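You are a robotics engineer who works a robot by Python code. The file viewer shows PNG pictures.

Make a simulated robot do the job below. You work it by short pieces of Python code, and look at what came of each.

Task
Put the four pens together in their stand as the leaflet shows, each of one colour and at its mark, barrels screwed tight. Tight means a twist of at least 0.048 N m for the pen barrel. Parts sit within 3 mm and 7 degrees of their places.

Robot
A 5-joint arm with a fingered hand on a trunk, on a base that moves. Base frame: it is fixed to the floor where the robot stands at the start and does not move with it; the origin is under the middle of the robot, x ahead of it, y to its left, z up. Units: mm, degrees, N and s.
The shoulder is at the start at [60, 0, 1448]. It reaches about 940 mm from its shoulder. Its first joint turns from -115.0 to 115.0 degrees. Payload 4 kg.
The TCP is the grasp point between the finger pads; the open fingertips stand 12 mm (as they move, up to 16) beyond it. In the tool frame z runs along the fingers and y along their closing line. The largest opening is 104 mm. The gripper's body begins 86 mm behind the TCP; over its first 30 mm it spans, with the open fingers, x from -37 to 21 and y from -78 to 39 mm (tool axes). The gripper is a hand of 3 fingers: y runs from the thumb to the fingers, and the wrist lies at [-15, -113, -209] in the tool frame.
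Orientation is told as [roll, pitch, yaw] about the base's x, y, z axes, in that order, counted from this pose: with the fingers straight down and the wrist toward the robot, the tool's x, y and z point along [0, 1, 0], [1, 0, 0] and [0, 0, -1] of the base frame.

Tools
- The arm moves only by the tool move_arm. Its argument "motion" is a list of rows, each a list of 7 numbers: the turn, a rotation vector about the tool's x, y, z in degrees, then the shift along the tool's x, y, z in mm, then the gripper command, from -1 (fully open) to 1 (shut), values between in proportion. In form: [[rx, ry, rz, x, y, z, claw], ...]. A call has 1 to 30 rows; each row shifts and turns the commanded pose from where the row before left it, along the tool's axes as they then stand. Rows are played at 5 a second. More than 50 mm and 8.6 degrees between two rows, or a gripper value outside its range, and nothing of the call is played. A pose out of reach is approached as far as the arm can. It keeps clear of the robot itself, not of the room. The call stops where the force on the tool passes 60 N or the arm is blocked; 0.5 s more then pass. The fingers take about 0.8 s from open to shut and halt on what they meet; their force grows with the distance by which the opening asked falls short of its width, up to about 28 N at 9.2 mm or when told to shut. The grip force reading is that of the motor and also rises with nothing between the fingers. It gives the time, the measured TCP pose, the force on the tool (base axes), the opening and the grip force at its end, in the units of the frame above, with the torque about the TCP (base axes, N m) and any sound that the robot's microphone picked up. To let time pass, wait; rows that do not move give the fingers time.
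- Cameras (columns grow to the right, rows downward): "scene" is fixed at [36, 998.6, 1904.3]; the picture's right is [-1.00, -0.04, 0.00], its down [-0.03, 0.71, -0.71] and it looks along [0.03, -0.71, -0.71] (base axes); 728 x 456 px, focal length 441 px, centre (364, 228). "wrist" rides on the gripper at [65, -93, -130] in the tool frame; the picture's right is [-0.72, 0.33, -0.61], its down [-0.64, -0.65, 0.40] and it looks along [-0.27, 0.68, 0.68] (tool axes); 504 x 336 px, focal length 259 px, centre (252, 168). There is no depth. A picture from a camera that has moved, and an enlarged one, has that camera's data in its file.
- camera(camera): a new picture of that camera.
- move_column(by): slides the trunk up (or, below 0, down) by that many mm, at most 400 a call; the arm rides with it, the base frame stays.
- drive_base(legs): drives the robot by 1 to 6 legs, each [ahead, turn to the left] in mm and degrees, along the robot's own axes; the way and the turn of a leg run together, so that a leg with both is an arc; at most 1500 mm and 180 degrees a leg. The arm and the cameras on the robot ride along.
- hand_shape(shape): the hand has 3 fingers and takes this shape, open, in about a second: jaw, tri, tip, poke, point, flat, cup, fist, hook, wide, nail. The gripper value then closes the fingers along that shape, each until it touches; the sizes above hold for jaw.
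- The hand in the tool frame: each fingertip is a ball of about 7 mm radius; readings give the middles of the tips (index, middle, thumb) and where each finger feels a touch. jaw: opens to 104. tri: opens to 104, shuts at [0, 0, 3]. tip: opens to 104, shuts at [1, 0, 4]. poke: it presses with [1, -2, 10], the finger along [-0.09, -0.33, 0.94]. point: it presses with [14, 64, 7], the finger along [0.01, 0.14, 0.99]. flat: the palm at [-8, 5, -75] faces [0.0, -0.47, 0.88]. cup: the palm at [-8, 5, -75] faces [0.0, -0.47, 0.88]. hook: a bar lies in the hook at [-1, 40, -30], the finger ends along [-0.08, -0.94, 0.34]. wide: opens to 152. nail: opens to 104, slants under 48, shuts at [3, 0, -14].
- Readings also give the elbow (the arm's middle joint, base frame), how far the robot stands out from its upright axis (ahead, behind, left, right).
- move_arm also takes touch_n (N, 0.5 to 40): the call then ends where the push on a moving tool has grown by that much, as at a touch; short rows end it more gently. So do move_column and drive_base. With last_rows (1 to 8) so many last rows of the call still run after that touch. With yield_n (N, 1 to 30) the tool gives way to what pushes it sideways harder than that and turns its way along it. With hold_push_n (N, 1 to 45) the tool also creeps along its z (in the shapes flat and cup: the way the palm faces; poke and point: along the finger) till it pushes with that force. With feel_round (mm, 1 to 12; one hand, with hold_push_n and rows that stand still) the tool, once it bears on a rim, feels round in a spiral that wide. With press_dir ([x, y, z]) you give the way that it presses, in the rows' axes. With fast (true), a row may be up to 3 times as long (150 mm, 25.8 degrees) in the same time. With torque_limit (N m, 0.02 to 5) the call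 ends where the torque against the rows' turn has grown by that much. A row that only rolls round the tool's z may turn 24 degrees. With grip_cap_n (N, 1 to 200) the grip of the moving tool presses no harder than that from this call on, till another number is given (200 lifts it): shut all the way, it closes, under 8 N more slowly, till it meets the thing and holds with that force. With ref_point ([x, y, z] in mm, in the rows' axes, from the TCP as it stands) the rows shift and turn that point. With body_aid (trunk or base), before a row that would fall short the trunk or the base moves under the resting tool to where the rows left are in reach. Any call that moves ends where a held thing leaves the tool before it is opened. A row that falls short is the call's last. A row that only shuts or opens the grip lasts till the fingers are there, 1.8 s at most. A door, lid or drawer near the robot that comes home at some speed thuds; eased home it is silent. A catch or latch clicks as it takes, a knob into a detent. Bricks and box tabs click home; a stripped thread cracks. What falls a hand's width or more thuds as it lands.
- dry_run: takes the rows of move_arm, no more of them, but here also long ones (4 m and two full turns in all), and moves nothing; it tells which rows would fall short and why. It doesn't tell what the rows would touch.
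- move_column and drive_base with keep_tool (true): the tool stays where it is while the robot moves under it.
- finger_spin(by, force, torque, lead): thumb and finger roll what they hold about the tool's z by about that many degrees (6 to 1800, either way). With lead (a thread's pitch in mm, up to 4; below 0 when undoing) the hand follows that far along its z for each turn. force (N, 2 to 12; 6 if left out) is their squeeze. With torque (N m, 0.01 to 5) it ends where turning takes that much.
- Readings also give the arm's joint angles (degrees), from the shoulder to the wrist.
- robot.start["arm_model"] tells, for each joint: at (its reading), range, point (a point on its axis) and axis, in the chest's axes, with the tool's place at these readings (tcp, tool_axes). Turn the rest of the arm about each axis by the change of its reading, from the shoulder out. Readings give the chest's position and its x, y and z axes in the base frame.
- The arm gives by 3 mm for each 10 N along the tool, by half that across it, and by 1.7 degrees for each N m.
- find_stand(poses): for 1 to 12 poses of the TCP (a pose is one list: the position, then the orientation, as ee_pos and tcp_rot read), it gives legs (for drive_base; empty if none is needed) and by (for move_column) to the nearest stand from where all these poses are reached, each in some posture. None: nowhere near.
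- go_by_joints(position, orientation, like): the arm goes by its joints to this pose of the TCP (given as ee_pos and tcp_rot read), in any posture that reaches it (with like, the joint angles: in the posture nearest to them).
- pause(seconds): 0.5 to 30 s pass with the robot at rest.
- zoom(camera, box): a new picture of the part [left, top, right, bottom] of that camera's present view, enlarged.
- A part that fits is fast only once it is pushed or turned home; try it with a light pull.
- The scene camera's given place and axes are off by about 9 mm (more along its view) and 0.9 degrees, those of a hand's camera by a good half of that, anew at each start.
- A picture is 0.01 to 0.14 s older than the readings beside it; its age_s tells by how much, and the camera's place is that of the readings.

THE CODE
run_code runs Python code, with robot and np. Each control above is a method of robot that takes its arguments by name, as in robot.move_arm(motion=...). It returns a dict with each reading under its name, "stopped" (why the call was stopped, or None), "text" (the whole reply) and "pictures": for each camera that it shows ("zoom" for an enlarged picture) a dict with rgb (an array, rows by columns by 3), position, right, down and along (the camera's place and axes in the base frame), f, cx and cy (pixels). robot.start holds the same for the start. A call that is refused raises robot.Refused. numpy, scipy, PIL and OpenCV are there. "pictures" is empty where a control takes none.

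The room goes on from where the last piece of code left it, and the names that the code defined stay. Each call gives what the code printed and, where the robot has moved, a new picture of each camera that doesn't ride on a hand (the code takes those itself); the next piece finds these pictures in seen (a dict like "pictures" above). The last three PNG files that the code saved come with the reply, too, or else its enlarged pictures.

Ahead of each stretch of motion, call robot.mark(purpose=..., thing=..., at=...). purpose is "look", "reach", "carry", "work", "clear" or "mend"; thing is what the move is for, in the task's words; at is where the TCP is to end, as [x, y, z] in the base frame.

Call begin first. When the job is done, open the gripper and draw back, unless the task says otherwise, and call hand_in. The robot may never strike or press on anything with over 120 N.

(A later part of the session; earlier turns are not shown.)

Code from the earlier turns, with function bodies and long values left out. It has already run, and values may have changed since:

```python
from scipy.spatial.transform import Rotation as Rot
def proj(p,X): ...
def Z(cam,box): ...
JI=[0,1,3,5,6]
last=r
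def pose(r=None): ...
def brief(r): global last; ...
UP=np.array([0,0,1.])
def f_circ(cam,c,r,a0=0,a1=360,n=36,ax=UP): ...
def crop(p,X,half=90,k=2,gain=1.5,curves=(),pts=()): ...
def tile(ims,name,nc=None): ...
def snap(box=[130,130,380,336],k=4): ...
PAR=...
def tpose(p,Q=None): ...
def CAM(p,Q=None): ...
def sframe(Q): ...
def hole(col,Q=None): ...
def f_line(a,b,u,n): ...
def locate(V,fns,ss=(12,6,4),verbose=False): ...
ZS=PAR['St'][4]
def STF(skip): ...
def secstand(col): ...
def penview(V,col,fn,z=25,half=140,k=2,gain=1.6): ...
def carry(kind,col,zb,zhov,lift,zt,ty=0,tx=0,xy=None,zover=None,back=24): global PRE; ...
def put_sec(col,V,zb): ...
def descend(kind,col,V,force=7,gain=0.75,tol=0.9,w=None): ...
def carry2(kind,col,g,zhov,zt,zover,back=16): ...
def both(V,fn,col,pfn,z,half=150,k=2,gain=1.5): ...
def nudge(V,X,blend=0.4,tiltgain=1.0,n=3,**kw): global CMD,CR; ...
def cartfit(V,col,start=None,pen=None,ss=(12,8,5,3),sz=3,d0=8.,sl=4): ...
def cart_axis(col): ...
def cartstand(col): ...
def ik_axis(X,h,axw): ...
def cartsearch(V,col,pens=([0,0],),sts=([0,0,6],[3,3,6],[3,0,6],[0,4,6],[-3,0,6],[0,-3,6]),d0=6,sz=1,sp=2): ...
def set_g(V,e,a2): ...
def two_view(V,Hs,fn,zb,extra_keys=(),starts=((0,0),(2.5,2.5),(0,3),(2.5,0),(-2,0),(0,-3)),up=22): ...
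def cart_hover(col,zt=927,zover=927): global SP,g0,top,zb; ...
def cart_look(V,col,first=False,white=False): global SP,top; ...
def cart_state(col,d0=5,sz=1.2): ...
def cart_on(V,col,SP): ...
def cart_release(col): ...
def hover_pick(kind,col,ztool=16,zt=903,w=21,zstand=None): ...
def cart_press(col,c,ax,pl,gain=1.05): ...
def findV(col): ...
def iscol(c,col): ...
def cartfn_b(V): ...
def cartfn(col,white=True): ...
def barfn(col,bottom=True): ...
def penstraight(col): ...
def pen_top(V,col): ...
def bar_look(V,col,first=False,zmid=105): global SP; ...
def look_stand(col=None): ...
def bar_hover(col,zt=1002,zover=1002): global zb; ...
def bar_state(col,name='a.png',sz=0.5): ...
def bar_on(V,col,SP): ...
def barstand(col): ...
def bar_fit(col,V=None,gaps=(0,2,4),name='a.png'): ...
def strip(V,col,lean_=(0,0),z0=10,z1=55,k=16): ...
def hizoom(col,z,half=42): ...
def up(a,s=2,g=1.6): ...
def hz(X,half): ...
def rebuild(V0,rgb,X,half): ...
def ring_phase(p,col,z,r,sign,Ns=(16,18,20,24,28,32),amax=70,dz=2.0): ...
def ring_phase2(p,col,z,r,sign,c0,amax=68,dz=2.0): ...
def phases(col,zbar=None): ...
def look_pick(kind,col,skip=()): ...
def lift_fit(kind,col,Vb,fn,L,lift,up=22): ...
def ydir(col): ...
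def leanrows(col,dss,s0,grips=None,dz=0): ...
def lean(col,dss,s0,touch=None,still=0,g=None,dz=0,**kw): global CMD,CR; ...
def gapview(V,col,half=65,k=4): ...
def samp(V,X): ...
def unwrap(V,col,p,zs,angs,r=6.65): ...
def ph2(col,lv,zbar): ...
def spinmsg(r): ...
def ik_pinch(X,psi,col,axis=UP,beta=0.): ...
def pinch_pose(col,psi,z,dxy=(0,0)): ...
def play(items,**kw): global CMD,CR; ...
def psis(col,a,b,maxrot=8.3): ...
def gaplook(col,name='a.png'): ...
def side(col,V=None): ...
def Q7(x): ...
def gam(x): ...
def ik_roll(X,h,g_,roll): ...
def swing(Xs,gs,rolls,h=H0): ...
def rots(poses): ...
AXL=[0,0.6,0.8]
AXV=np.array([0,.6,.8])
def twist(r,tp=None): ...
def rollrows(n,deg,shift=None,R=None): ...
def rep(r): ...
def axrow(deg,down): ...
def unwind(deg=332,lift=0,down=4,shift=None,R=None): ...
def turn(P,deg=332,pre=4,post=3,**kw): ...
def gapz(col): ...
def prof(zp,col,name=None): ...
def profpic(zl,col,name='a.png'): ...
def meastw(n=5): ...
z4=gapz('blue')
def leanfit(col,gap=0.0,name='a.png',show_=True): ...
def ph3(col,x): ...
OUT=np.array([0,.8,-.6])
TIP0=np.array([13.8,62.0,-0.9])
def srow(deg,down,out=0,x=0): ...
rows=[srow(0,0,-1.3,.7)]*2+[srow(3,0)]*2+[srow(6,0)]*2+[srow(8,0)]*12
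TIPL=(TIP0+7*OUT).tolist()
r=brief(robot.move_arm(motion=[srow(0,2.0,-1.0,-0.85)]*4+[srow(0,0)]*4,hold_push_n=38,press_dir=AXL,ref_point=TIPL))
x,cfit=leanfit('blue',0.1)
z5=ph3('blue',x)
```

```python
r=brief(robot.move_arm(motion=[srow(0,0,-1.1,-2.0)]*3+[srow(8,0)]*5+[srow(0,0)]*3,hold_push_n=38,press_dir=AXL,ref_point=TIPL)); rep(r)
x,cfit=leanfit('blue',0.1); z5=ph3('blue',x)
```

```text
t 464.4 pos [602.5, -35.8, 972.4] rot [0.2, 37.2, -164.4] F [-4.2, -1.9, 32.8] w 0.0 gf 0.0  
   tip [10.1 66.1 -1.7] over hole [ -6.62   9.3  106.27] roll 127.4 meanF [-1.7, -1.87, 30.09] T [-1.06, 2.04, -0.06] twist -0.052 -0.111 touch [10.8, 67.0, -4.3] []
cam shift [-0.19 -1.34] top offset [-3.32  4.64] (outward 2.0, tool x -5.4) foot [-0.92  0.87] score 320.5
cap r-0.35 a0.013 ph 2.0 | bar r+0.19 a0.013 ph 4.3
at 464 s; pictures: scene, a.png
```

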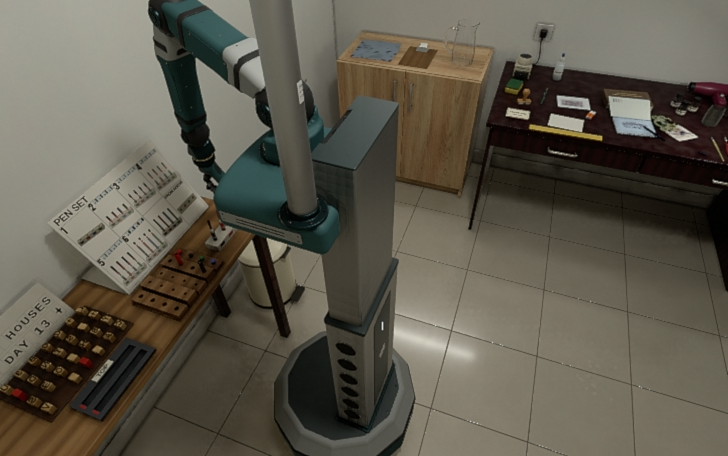

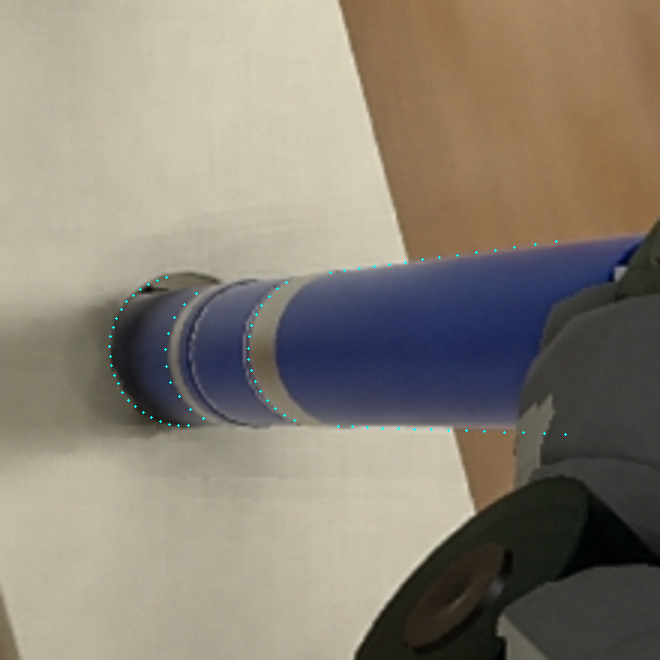

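```python
print(last['text'])
V=snap([200,80,360,220],k=6); tile([up(V['rgb'],1.0,1.6)],'a.png')
w=robot.camera(camera='wrist')['pictures']['wrist']; tile([up(w['rgb'],2,1.3)],'b.png')
a=Z('scene',[180,150,250,260]); tile([up(a['rgb'],1.4,1.6)],'c.png')
```

```text
time: 464.4
ee_pos: [602.5, -35.8, 972.4]
tcp_rot: [0.2, 37.2, -164.4]
contact_force: [-4.2, -1.9, 32.8]
mean force: [-1.7, -1.87, 30.09]
torque: [-1.06, 2.04, -0.06]
gripper_width: 0.0
finger_force: 0.0
shape: point
fingertips: [[10.1, 66.1, -1.7], [-9.6, -7.3, -57.3], [16.8, 31.6, -27.2]]
touch: [[10.8, 67.0, -4.3], -, -]
joint angles: [17.3, 65.8, 0.0, 105.7, 0.0, 8.4, 127.4]
elbow: [495.5, 24.5, 1553.4]
joints allow a turn about the tool's z of: [0.0, 0.0]
trunk travel left (down, up): [-961.0, 29.0]
robot x, y, heading: [178.2, 242.6, -19.8]
stands out: [545.0, 286.0, 326.0, 326.0]
chest position: [177.1, 241.2, 1446.9]
chest axes: [[0.9403, -0.3404, 0.0022], [0.3404, 0.9403, -0.0004], [-0.0019, 0.0011, 1.0]]
at 464 s; pictures: a.png, b.png, c.png
```

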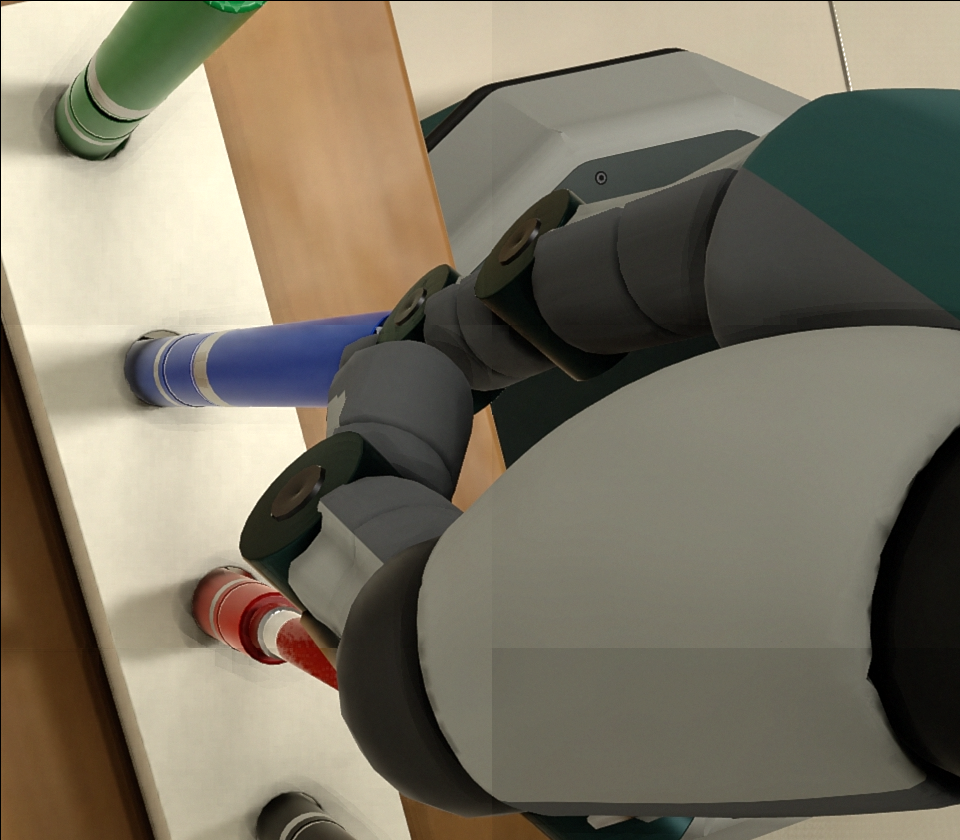

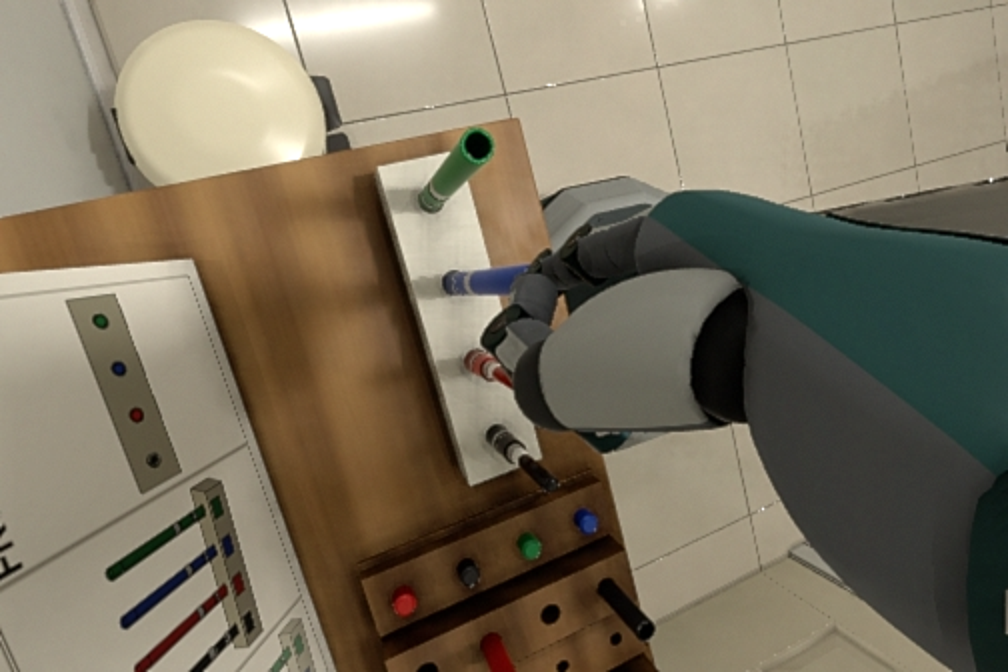

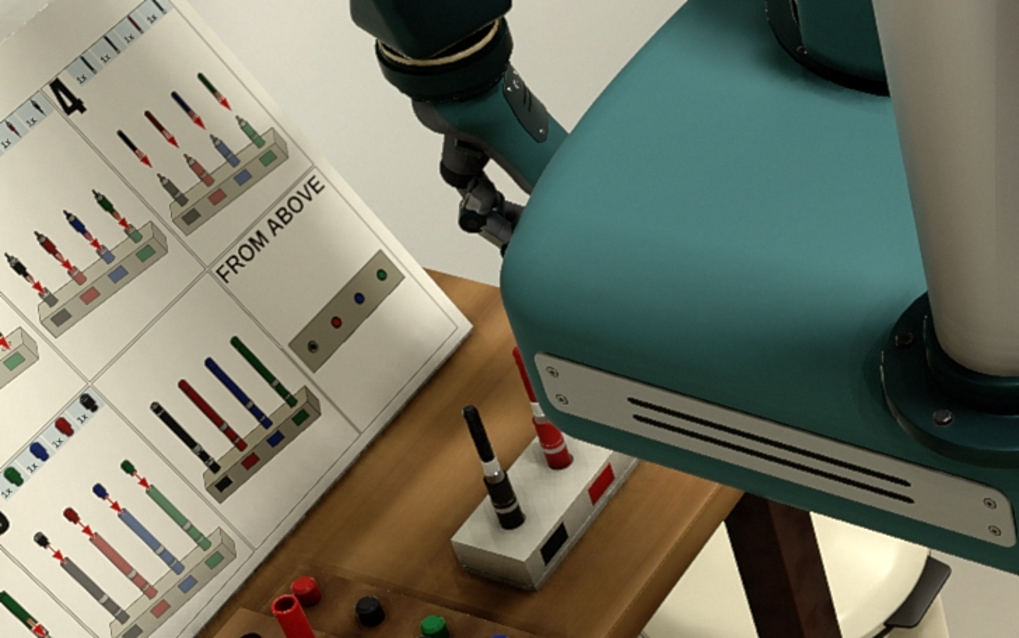

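```python
def wrow(d,R=None):
    R=pose()[1] if R is None else R; return [0,0,0]+[float(v) for v in R.T@np.array(d,float)]+[-1]
robot.mark(purpose='mend',thing='blue pen barrel',at=(pose()[0]+[5,-6,14]).tolist())
r=brief(robot.move_arm(motion=[wrow([1.6,-1.9,2.5])]*3+[wrow([0,0,0])]*3)); rep(r)
x,cfit=leanfit('blue',0.1)
```

```text
t 466.1 pos [608.8, -39.2, 974.5] rot [0.3, 37.2, -165.0] F [-5.0, -0.2, 10.7] w 0.0 gf 0.0  
   tip [14.1 63.9 -0.2] over hole [  3.02   3.22 108.54] roll 128.3 meanF [-3.73, -0.09, 11.87] T [-0.34, 1.22, -0.16] twist -0.035 -0.064 touch [14.4, 64.4, -2.8] []
cam shift [-0.33 -0.91] top offset [0.3  2.11] (outward -0.8, tool x -2.0) foot [0.67 0.  ] score 318.6
at 466 s; pictures: scene, a.png
```

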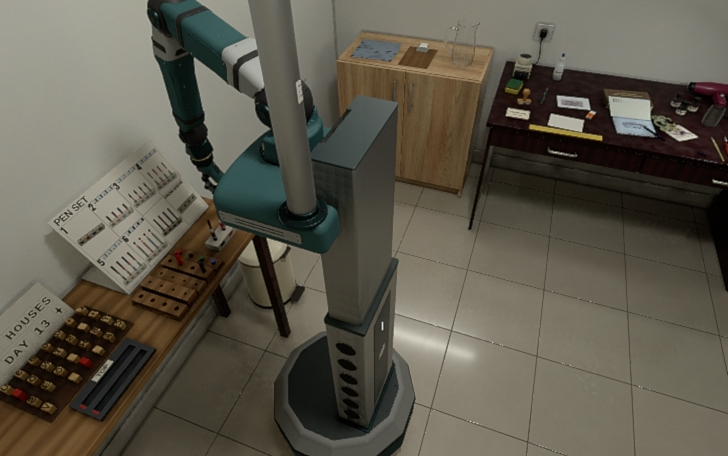

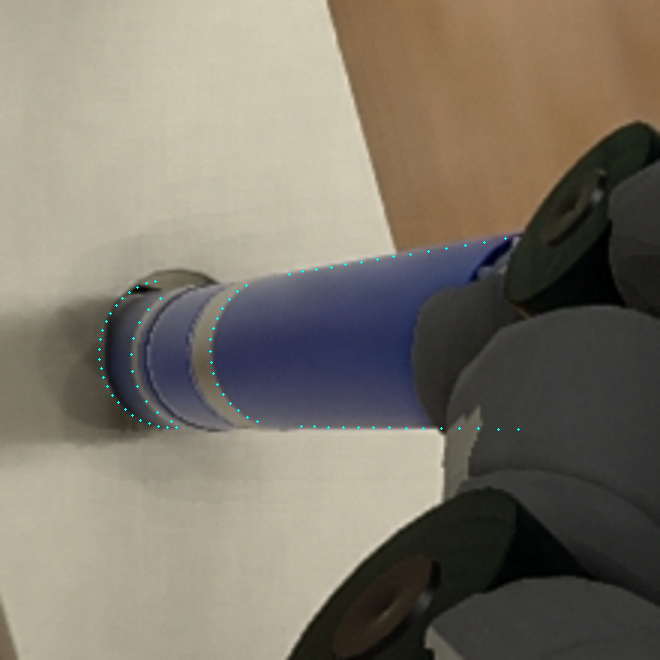

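```python
r=brief(robot.move_arm(motion=[wrow([0,-0.3,2])]*3+[wrow([0,0,0])]*3)); rep(r)
x,cfit=leanfit('blue',0.1)
```

```text
t 467.4 pos [610.1, -38.4, 974.9] rot [0.7, 37.6, -164.9] F [-3.8, -0.4, -0.9] w 0.0 gf 0.0  
   tip [13.8 63.4  0. ] over hole [  4.99   4.42 108.81] roll 128.3 meanF [-4.15, -0.54, -1.07] T [-0.01, 0.54, -0.08] twist 0.002 0.005 touch [13.4, 64.1, -3.0] []
cam shift [-1.13 -0.81] top offset [5.44 0.99] (outward -5.5, tool x 0.4) foot [-0.02  0.93] score 327.9
at 467 s; pictures: scene, a.png
```

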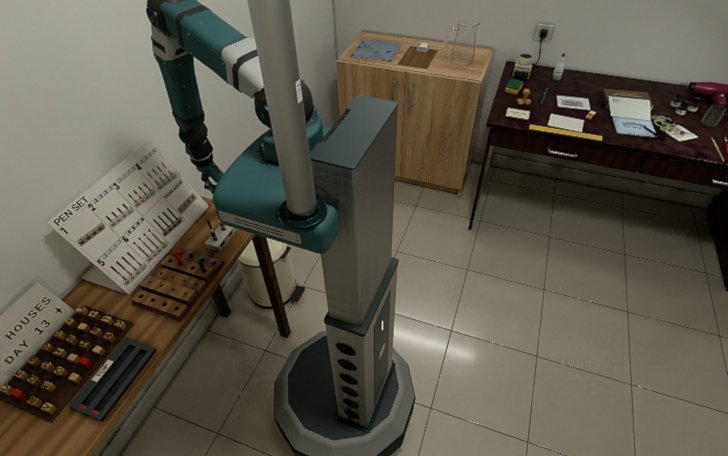

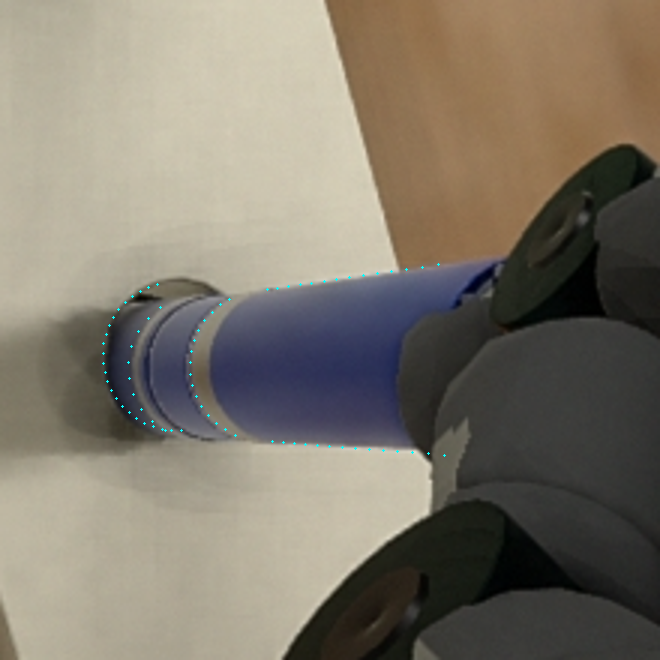

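```python
V=snap([225,115,305,175],k=12); V['fns']=[]; PAR['e%d'%V['i']]=np.zeros(6); cam=CAM(V); cam['position']=cam['position']+[-0.7,-0.9,0]; t,R=tpose(V); t=t+[-0.7,-0.9,0]
tp=np.array([13.9,63.6,-0.1]); C=t+R@tp; print('tip',C-hole('blue'))
def sph(C,r):
    d=C-cam['position']; d/=np.linalg.norm(d); a=np.cross(d,UP); a/=np.linalg.norm(a); b=np.cross(d,a); th=np.radians(np.arange(0,360,8)); return proj(cam,C+r*(np.cos(th)[:,None]*a+np.sin(th)[:,None]*b))
H=hole('blue'); o=np.array([1.5,2.0])
tile([crop(V,np.array([480,360]),350,1.3,1.7,curves=[sph(C,7),proj(cam,f_circ(cam,H+[o[0],o[1],109.7],6.6)[0]),proj(cam,f_circ(cam,H+[o[0]*.6,o[1]*.6,34.4+PAR['bd'][1]],6.6,-70,70,20)[0])])],'a.png')
tile([up(V['rgb'],1.3,2.0)],'b.png')
```

```text
tip [  4.97   2.6  109.6 ]
at 467 s; pictures: a.png, b.png
```

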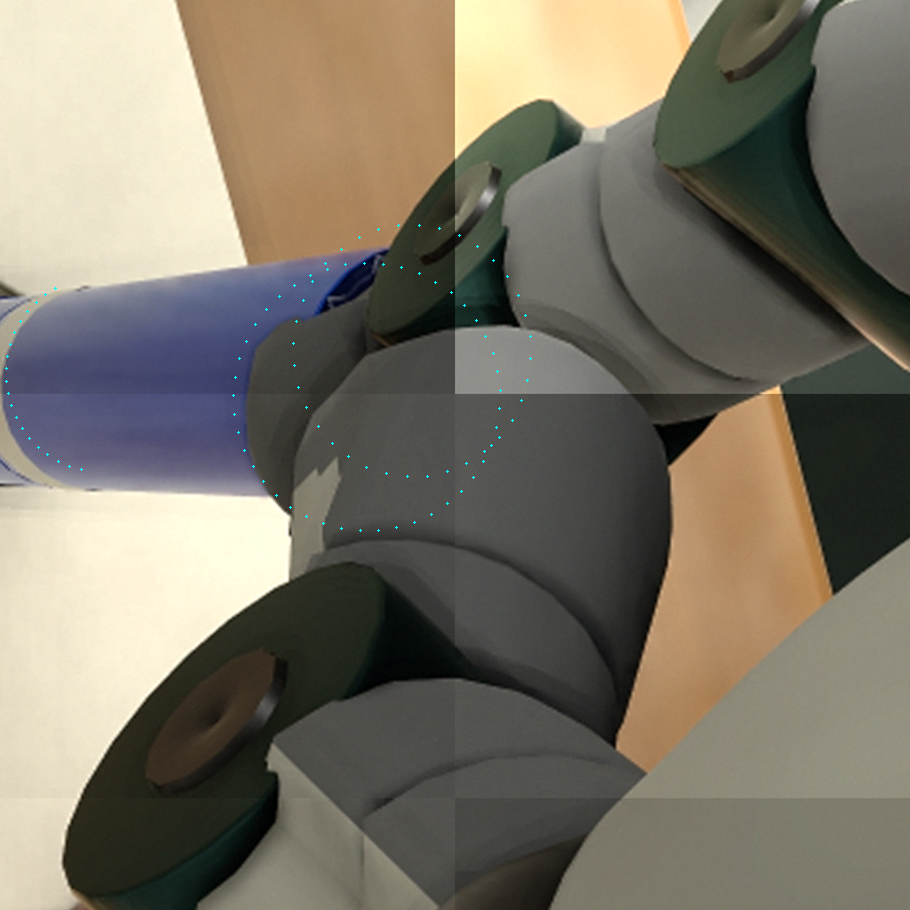

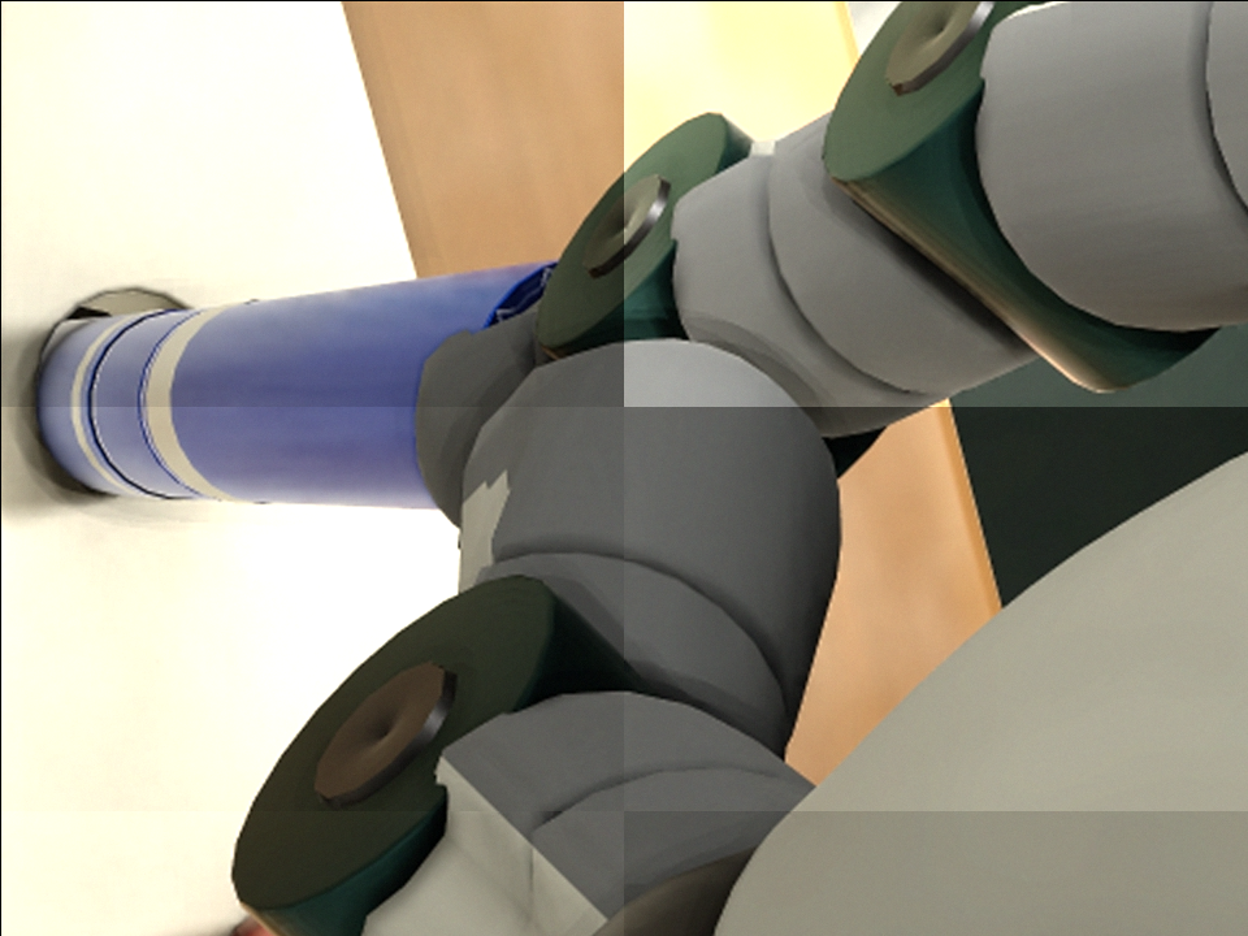

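```python
def topz(): return Z('wrist',[228,125,288,165])
ta=topz()
r=brief(robot.move_arm(motion=[wrow([-0.15,-0.1,0.2])]*15+[wrow([0,0,0])]*4)); rep(r)
tb=topz(); tile([up(ta['rgb'],1.4,1.7),up(tb['rgb'],1.4,1.7)],'a.png')
```

```text
t 471.5 pos [608.4, -40.2, 978.1] rot [0.7, 37.4, -164.9] F [-2.8, -0.5, 0.1] w 96.1 gf 0.0  
   tip [14.2 61.8  1. ] over hole [  5.08   2.68 112.36] roll 128.1 meanF [-3.94, -0.03, -0.49] T [0.01, 0.58, -0.12] twist -0.068 -0.017 touch [14.5, 63.0, -3.0] []
at 472 s; pictures: scene, a.png
```

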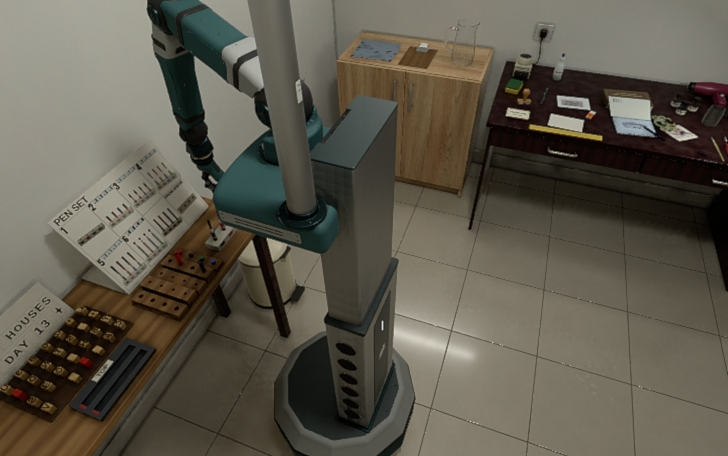

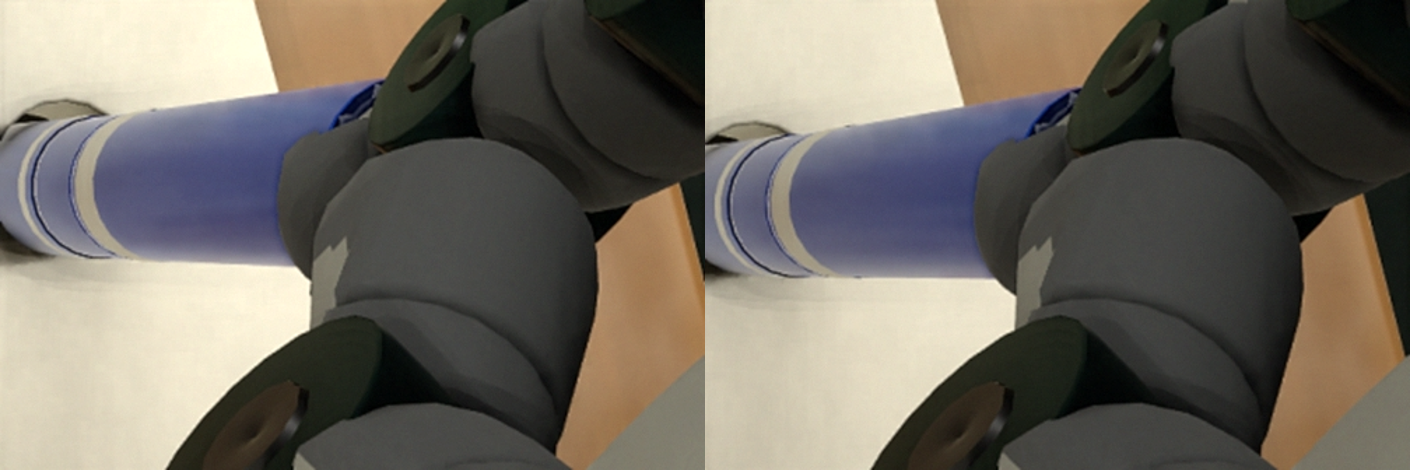

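```python
def tiltrows(deg,n,dw=(0,0,0),spin=0):
    p,R=pose(); a=np.radians(-19.8-last['joint angles'][0]); rh=np.array([np.cos(a),np.sin(a),0]); th=np.cross(UP,rh); rows=[]
    for i in range(n):
        dR=Rot.from_rotvec(R.T@th*np.radians(deg/n))*Rot.from_rotvec(AXV*np.radians(spin/n)); rows.append([float(v) for v in np.r_[dR.as_rotvec(degrees=True),R.T@np.array(dw,float)/n,-1]]); R=R@dR.as_matrix()
    return rows
TIPL=(np.array([14,63,0.])+2.5*OUT).tolist()
rows=tiltrows(9,5,(0,0,-2))+[srow(0,0)]*4
r=brief(robot.move_arm(motion=rows,ref_point=TIPL)); rep(r); print(r['joint angles'])
tc=topz(); w=Z('wrist',[200,110,300,177]); tile([up(tc['rgb'],1.4,1.7),up(w['rgb'],1.4,1.5)],'a.png')
```

```text
t 473.6 pos [616.1, -40.3, 973.2] rot [-6.9, 32.2, -169.0] F [-2.4, -1.9, 0.6] w 96.1 gf 0.1  
   tip [14.2 61.8  1. ] over hole [  8.74   5.53 110.44] roll 128.5 meanF [-2.5, -2.01, 0.41] T [-0.33, 0.41, 0.08] twist 0.046 0.044 touch [14.4, 63.3, -2.5] []
[16.7, 67.4, 0.0, 97.0, 0.0, 23.1, 128.5]
at 474 s; pictures: scene, a.png
```

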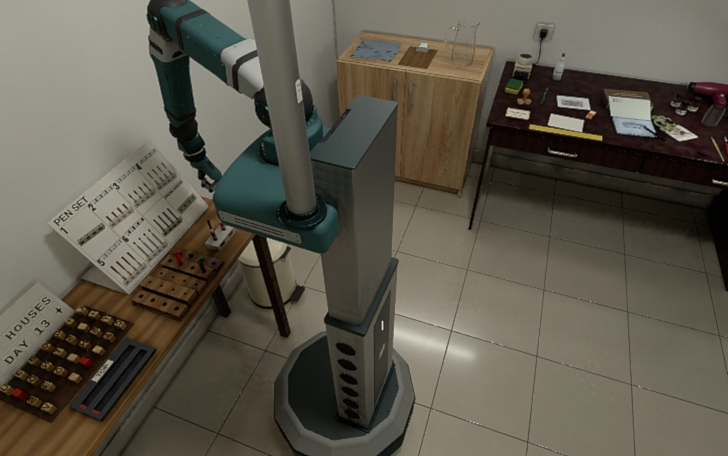

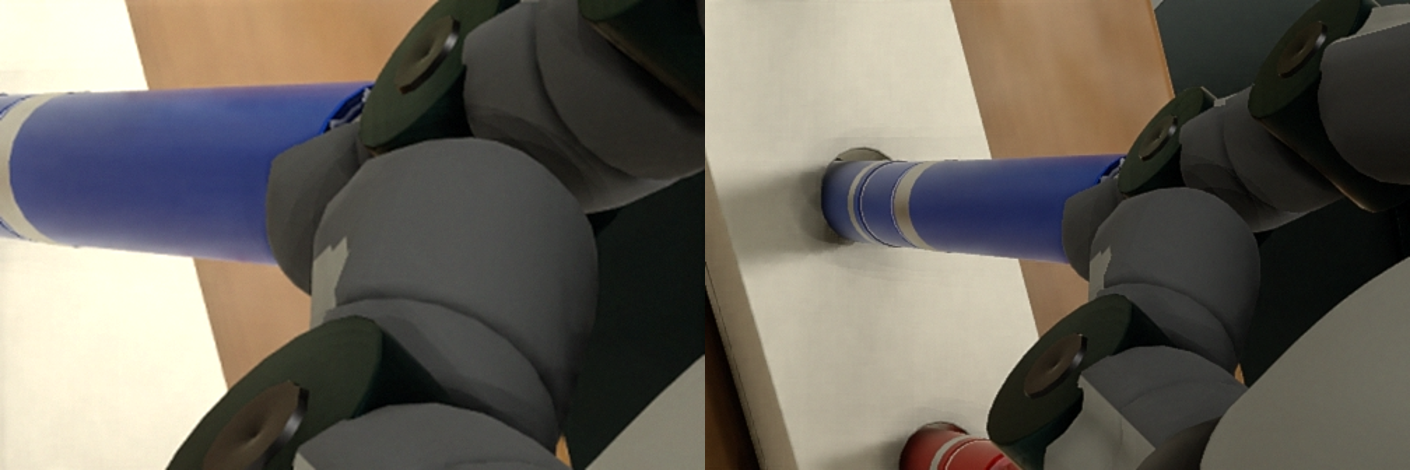

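```python
rows=tiltrows(-18,9,(-4,-2.5,3),spin=30)+[srow(0,0)]*4
r=brief(robot.move_arm(motion=rows,ref_point=TIPL)); rep(r); print(r['joint angles'])
print('finger dir',pose()[1]@np.array([.01,.14,.99]))
tc=topz(); w=Z('wrist',[200,110,300,177]); tile([up(tc['rgb'],1.4,1.7),up(w['rgb'],1.4,1.5)],'a.png')
```

```text
t 476.6 pos [607.8, -60.6, 986.2] rot [5.1, 45.5, 168.2] F [-2.7, 3.6, -0.3] w 0.1 gf 0.1  
   tip [13.5 64.2 -1.3] over hole [ -0.82   5.18 114.61] roll 157.9 meanF [-3.0, 2.87, -1.09] T [0.6, 0.43, -0.21] twist -0.026 -0.060 touch [14.0, 66.3, -3.3] []
[17.3, 64.2, 0.0, 110.7, 0.0, -4.1, 157.9]
finger dir [ 0.57 -0.22 -0.79]
at 477 s; pictures: scene, a.png
```

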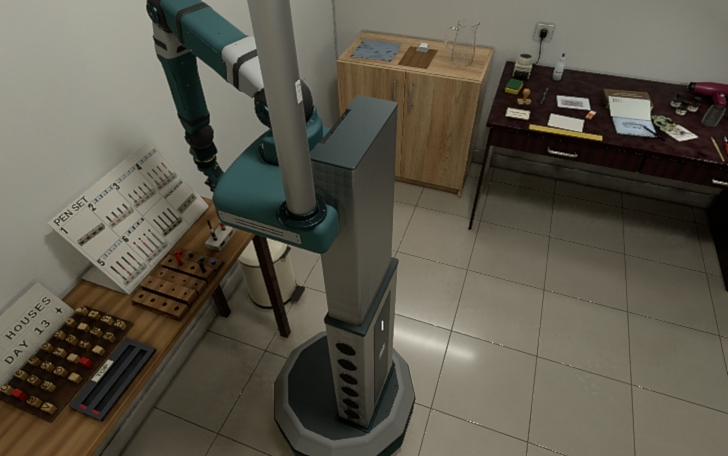

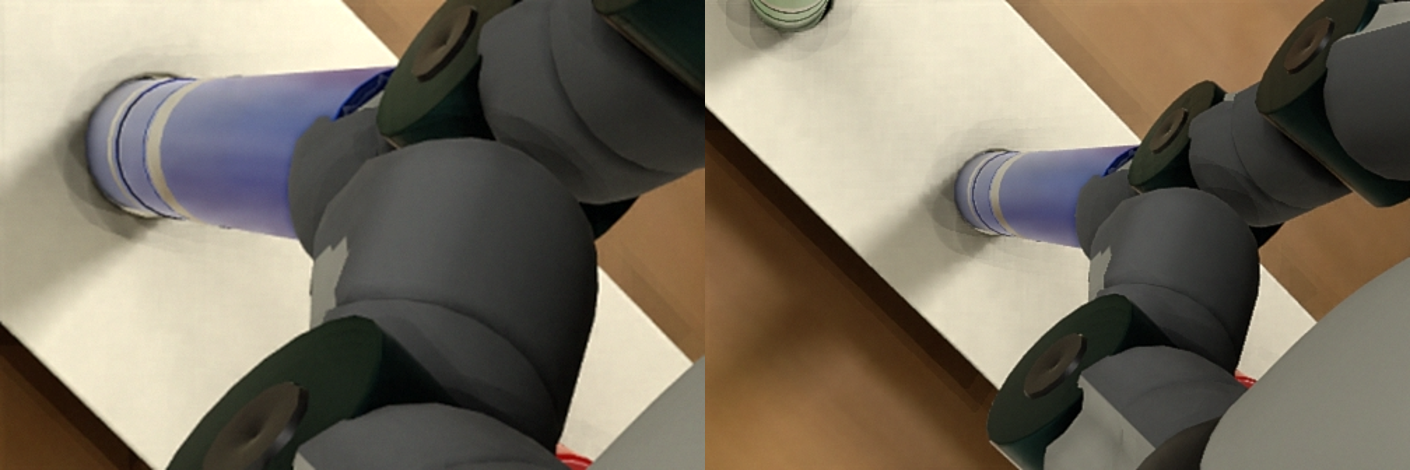

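```python
rows=tiltrows(-12,6,(0.5,-2,0.5))+[srow(0,0)]*4
r=brief(robot.move_arm(motion=rows,ref_point=TIPL)); rep(r); print(r['joint angles'])
print('finger dir',pose()[1]@np.array([.01,.14,.99]))
tc=topz(); w=Z('wrist',[200,110,300,177]); tile([up(tc['rgb'],1.4,1.7),up(w['rgb'],1.4,1.5)],'a.png')
```

```text
t 478.7 pos [601.2, -62.0, 993.1] rot [15.6, 57.1, 176.6] F [-0.2, 0.3, -0.6] w 0.1 gf 0.0  
   tip [14.3 61.7 -0.3] over hole [  3.36  -4.22 116.  ] roll 157.6 meanF [0.18, -0.16, 0.12] T [0.0, -0.01, 0.04] twist 0.054 0.032 touch None []
[17.6, 65.8, 0.0, 118.5, 0.0, -26.8, 157.6]
finger dir [ 0.7  -0.32 -0.63]
at 479 s; pictures: scene, a.png
```

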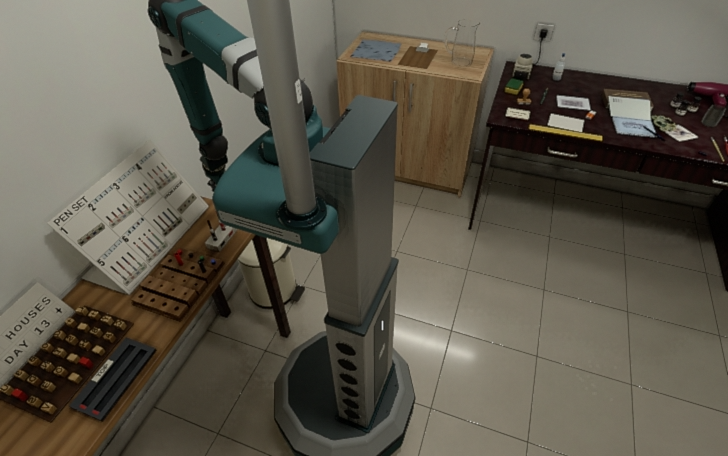

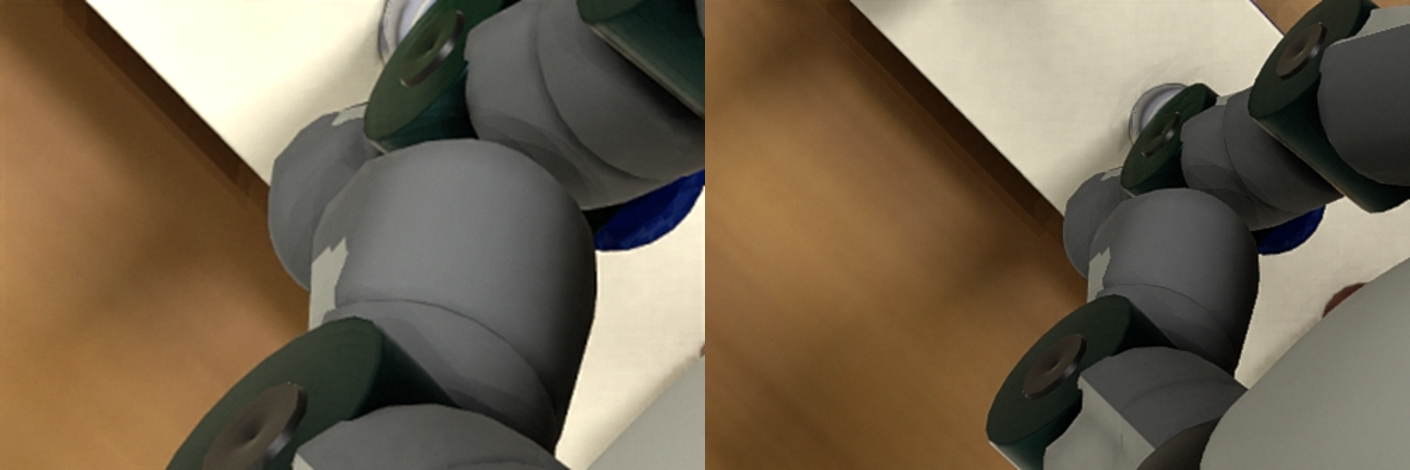

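```python
print(r['text'])
V=snap([170,50,400,230],k=4); V['fns']=[]; PAR['e%d'%V['i']]=np.zeros(6); cam=CAM(V)
cv=[proj(cam,f_circ(cam,hole(c)+[0,0,z],rr)[0]) for c,z,rr in(('blue',0,7.5),('blue',109.7,6.6),('green',0,7.5),('green',113.3,6.6),('red',0,7.5))]
tile([crop(V,np.array([460,360]),350,1.4,1.4,curves=cv)],'a.png')
a=Z('scene',[180,150,250,260]); tile([up(a['rgb'],1.4,1.6)],'c.png')
```

```text
time: 478.7
ee_pos: [601.2, -62.0, 993.1]
tcp_rot: [15.6, 57.1, 176.6]
contact_force: [-0.2, 0.3, -0.6]
mean force: [0.18, -0.16, 0.12]
torque: [0.0, -0.01, 0.04]
gripper_width: 0.1
finger_force: 0.0
shape: point
fingertips: [[14.3, 61.7, -0.3], [-9.6, -7.3, -57.3], [16.3, 29.8, -27.1]]
joint angles: [17.6, 65.8, 0.0, 118.5, 0.0, -26.8, 157.6]
elbow: [494.1, 24.5, 1554.7]
joints allow a turn about the tool's z of: [0.0, 0.0]
trunk travel left (down, up): [-961.0, 29.0]
robot x, y, heading: [178.3, 242.6, -19.8]
stands out: [484.0, 286.0, 326.0, 326.0]
chest position: [179.8, 240.7, 1448.8]
chest axes: [[0.9403, -0.3403, -0.0001], [0.3403, 0.9403, 0.0], [0.0001, 0.0, 1.0]]
at 479 s; pictures: a.png, c.png
```

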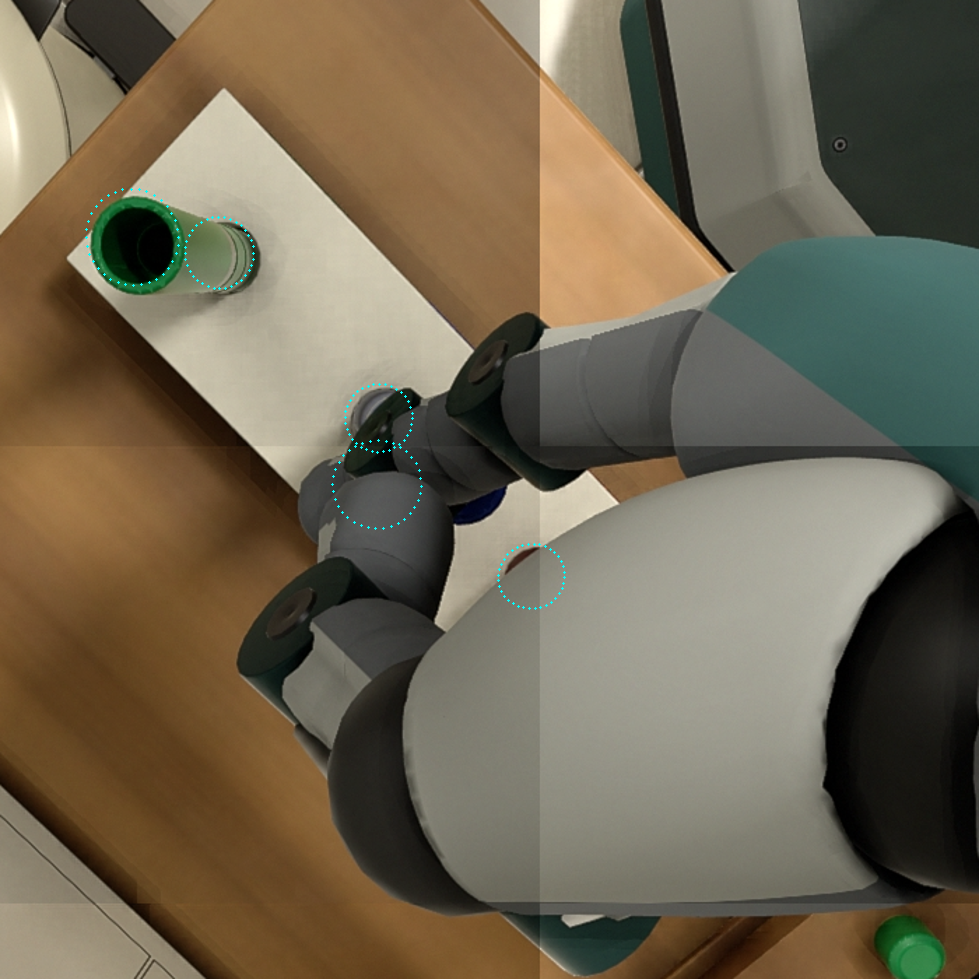

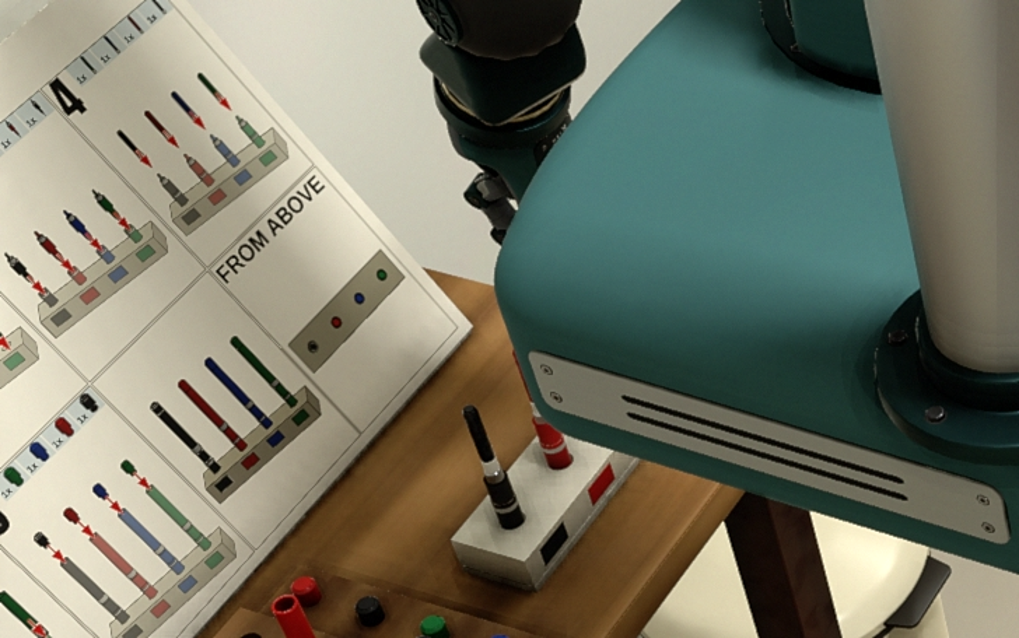

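```python
CMD,CR=pose(); CMD=CMD-np.array([0.5,0.6,-0.6]); V['cmd']=CMD.copy()
def standtop(cam,Q):
    o,n,t=sframe(Q); fr,bk,en,mw,m0,m1=Q['Sd']; Lh=3*Q['St'][3]
    return [('white',f_line(o+n*bk-t*(en-3),o+n*bk+t*(Lh+en-3),n,30)),('white',f_line(o-n*fr-t*(en-3),o-n*fr+t*(Lh+en-3),-n,30)),('white',f_line(o-n*(fr-3)+t*(Lh+en),o+n*(bk-3)+t*(Lh+en),t,12)),('white',f_line(o-n*(fr-3)-t*en,o+n*(bk-3)-t*en,-t,12))]
print(PAR['Sd'],sframe(PAR))
locate(V,[standtop],ss=(14,7,4)); cam=CAM(V)
def backproj(cam,uv,z):
    d=cam['along']+(uv[0]-cam['cx'])/cam['f']*cam['right']+(uv[1]-cam['cy'])/cam['f']*cam['down']; return cam['position']+d*(z-cam['position'][2])/d[2]
uv=(np.array([462,480])-490)/1.4+[460,360]; Tb=backproj(cam,uv,ZS+109.7); print(Tb-hole('blue'))
cv=[proj(cam,f_circ(cam,hole(c)+[0,0,z],rr)[0]) for c,z,rr in(('blue',0,7.5),('green',0,7.5),('green',113.3,6.6))]+[proj(cam,f_circ(cam,Tb,6.6)[0])]+[proj(cam,F[0]) for _,F in standtop(cam,PAR)]
tile([crop(V,np.array([300,260]),220,2.2,1.4,curves=cv)],'a.png')
```

```text
[25.16 24.89 24.78 12.18  3.56 18.32] (array([591.1 ,  25.83, 827.54]), array([ 0.95, -0.31,  0.  ]), array([-0.31, -0.95,  0.  ]))
seen [601.23 -63.06 993.97] seen-cmd [ 0.53 -0.46  0.27] seen-read [ 0.03 -1.06  0.87] n 30 rms 0.10
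[ -6.99   9.43 109.7 ]
at 479 s; pictures: a.png
```

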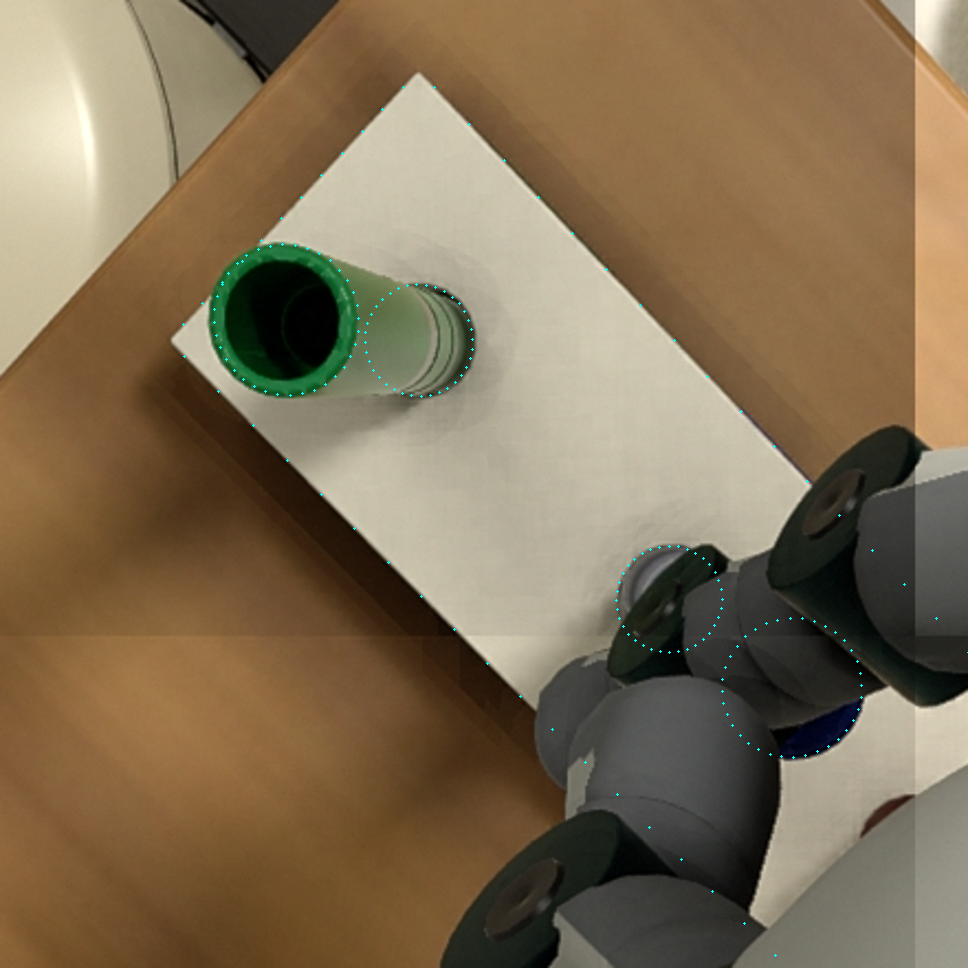

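```python
SEAT=TIP0+2*OUT; OFFS=np.array([0.4,-0.4,-0.2])
xq=np.array(last['joint angles'])[JI]; g_now=gam(xq); print(g_now); H=hole('blue')
X0=CMD+CR@SEAT-H+OFFS; print(X0)
way=[([X0[0]-1,X0[1]+1.5,122],g_now*.7),([X0[0]*.4-4,X0[1]*.4+5.5,124],g_now*.35),([-6.6,9,122],1),([-7,9.4,118.5],0),([-7,9.4,114.8],0),([-7,9.4,114.8],0),([-4.6,6.3,115],0),([-2,2.8,115],0),([0,0,115],0),([0,0,115],0),([0,0,115],0),([0,0,120],0),([0,0,127],0)]
poses=[ik_roll(H+np.array(w)-OFFS,SEAT,g_,xq[4])[:2] for w,g_ in way]; print(rots(poses))
robot.mark(purpose='mend',thing='blue pen',at=poses[-3][0].tolist())
r=play([(p,-1) for p in poses])
V=snap([130,50,400,260]); locate(V,[standtop],ss=(14,7,4)); cam=CAM(V)
cv=[proj(cam,f_circ(cam,hole(c)+[0,0,z],rr)[0]) for c,z,rr in(('blue',0,7.5),('blue',109.7,6.6),('green',0,7.5),('green',113.3,6.6))]
tile([crop(V,proj(cam,H+[-5,-15,70]),230,2,1.4,curves=cv)],'a.png')
```

```text
22.484571801000428
[  0.95  -4.11 115.67]
(array([6.9, 7.9, 6.9, 1. , 0. , 0. , 0.1, 0.2, 0.1, 0. , 0. , 0. , 0. ]), array([5.2, 4.3, 7.3, 4.2, 3.7, 0. , 4. , 4.5, 3.5, 0. , 0. , 5. , 7. ]))
t 481.9 pos [613.7, -69.8, 990.9] rot [0.0, 36.9, 164.9] F [0.6, 0.9, -0.8] w 0.1 gf 0.1  
   tips [13.9, 63.0, -0.2] [16.3, 29.8, -27.1] touch None T [0.01, 0.01, -0.02] []
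seen [613.16 -70.68 991.69] seen-cmd [-0.4  -1.65  0.34] seen-read [-0.54 -0.88  0.79] n 22 rms 0.05
at 482 s; pictures: scene, a.png
```

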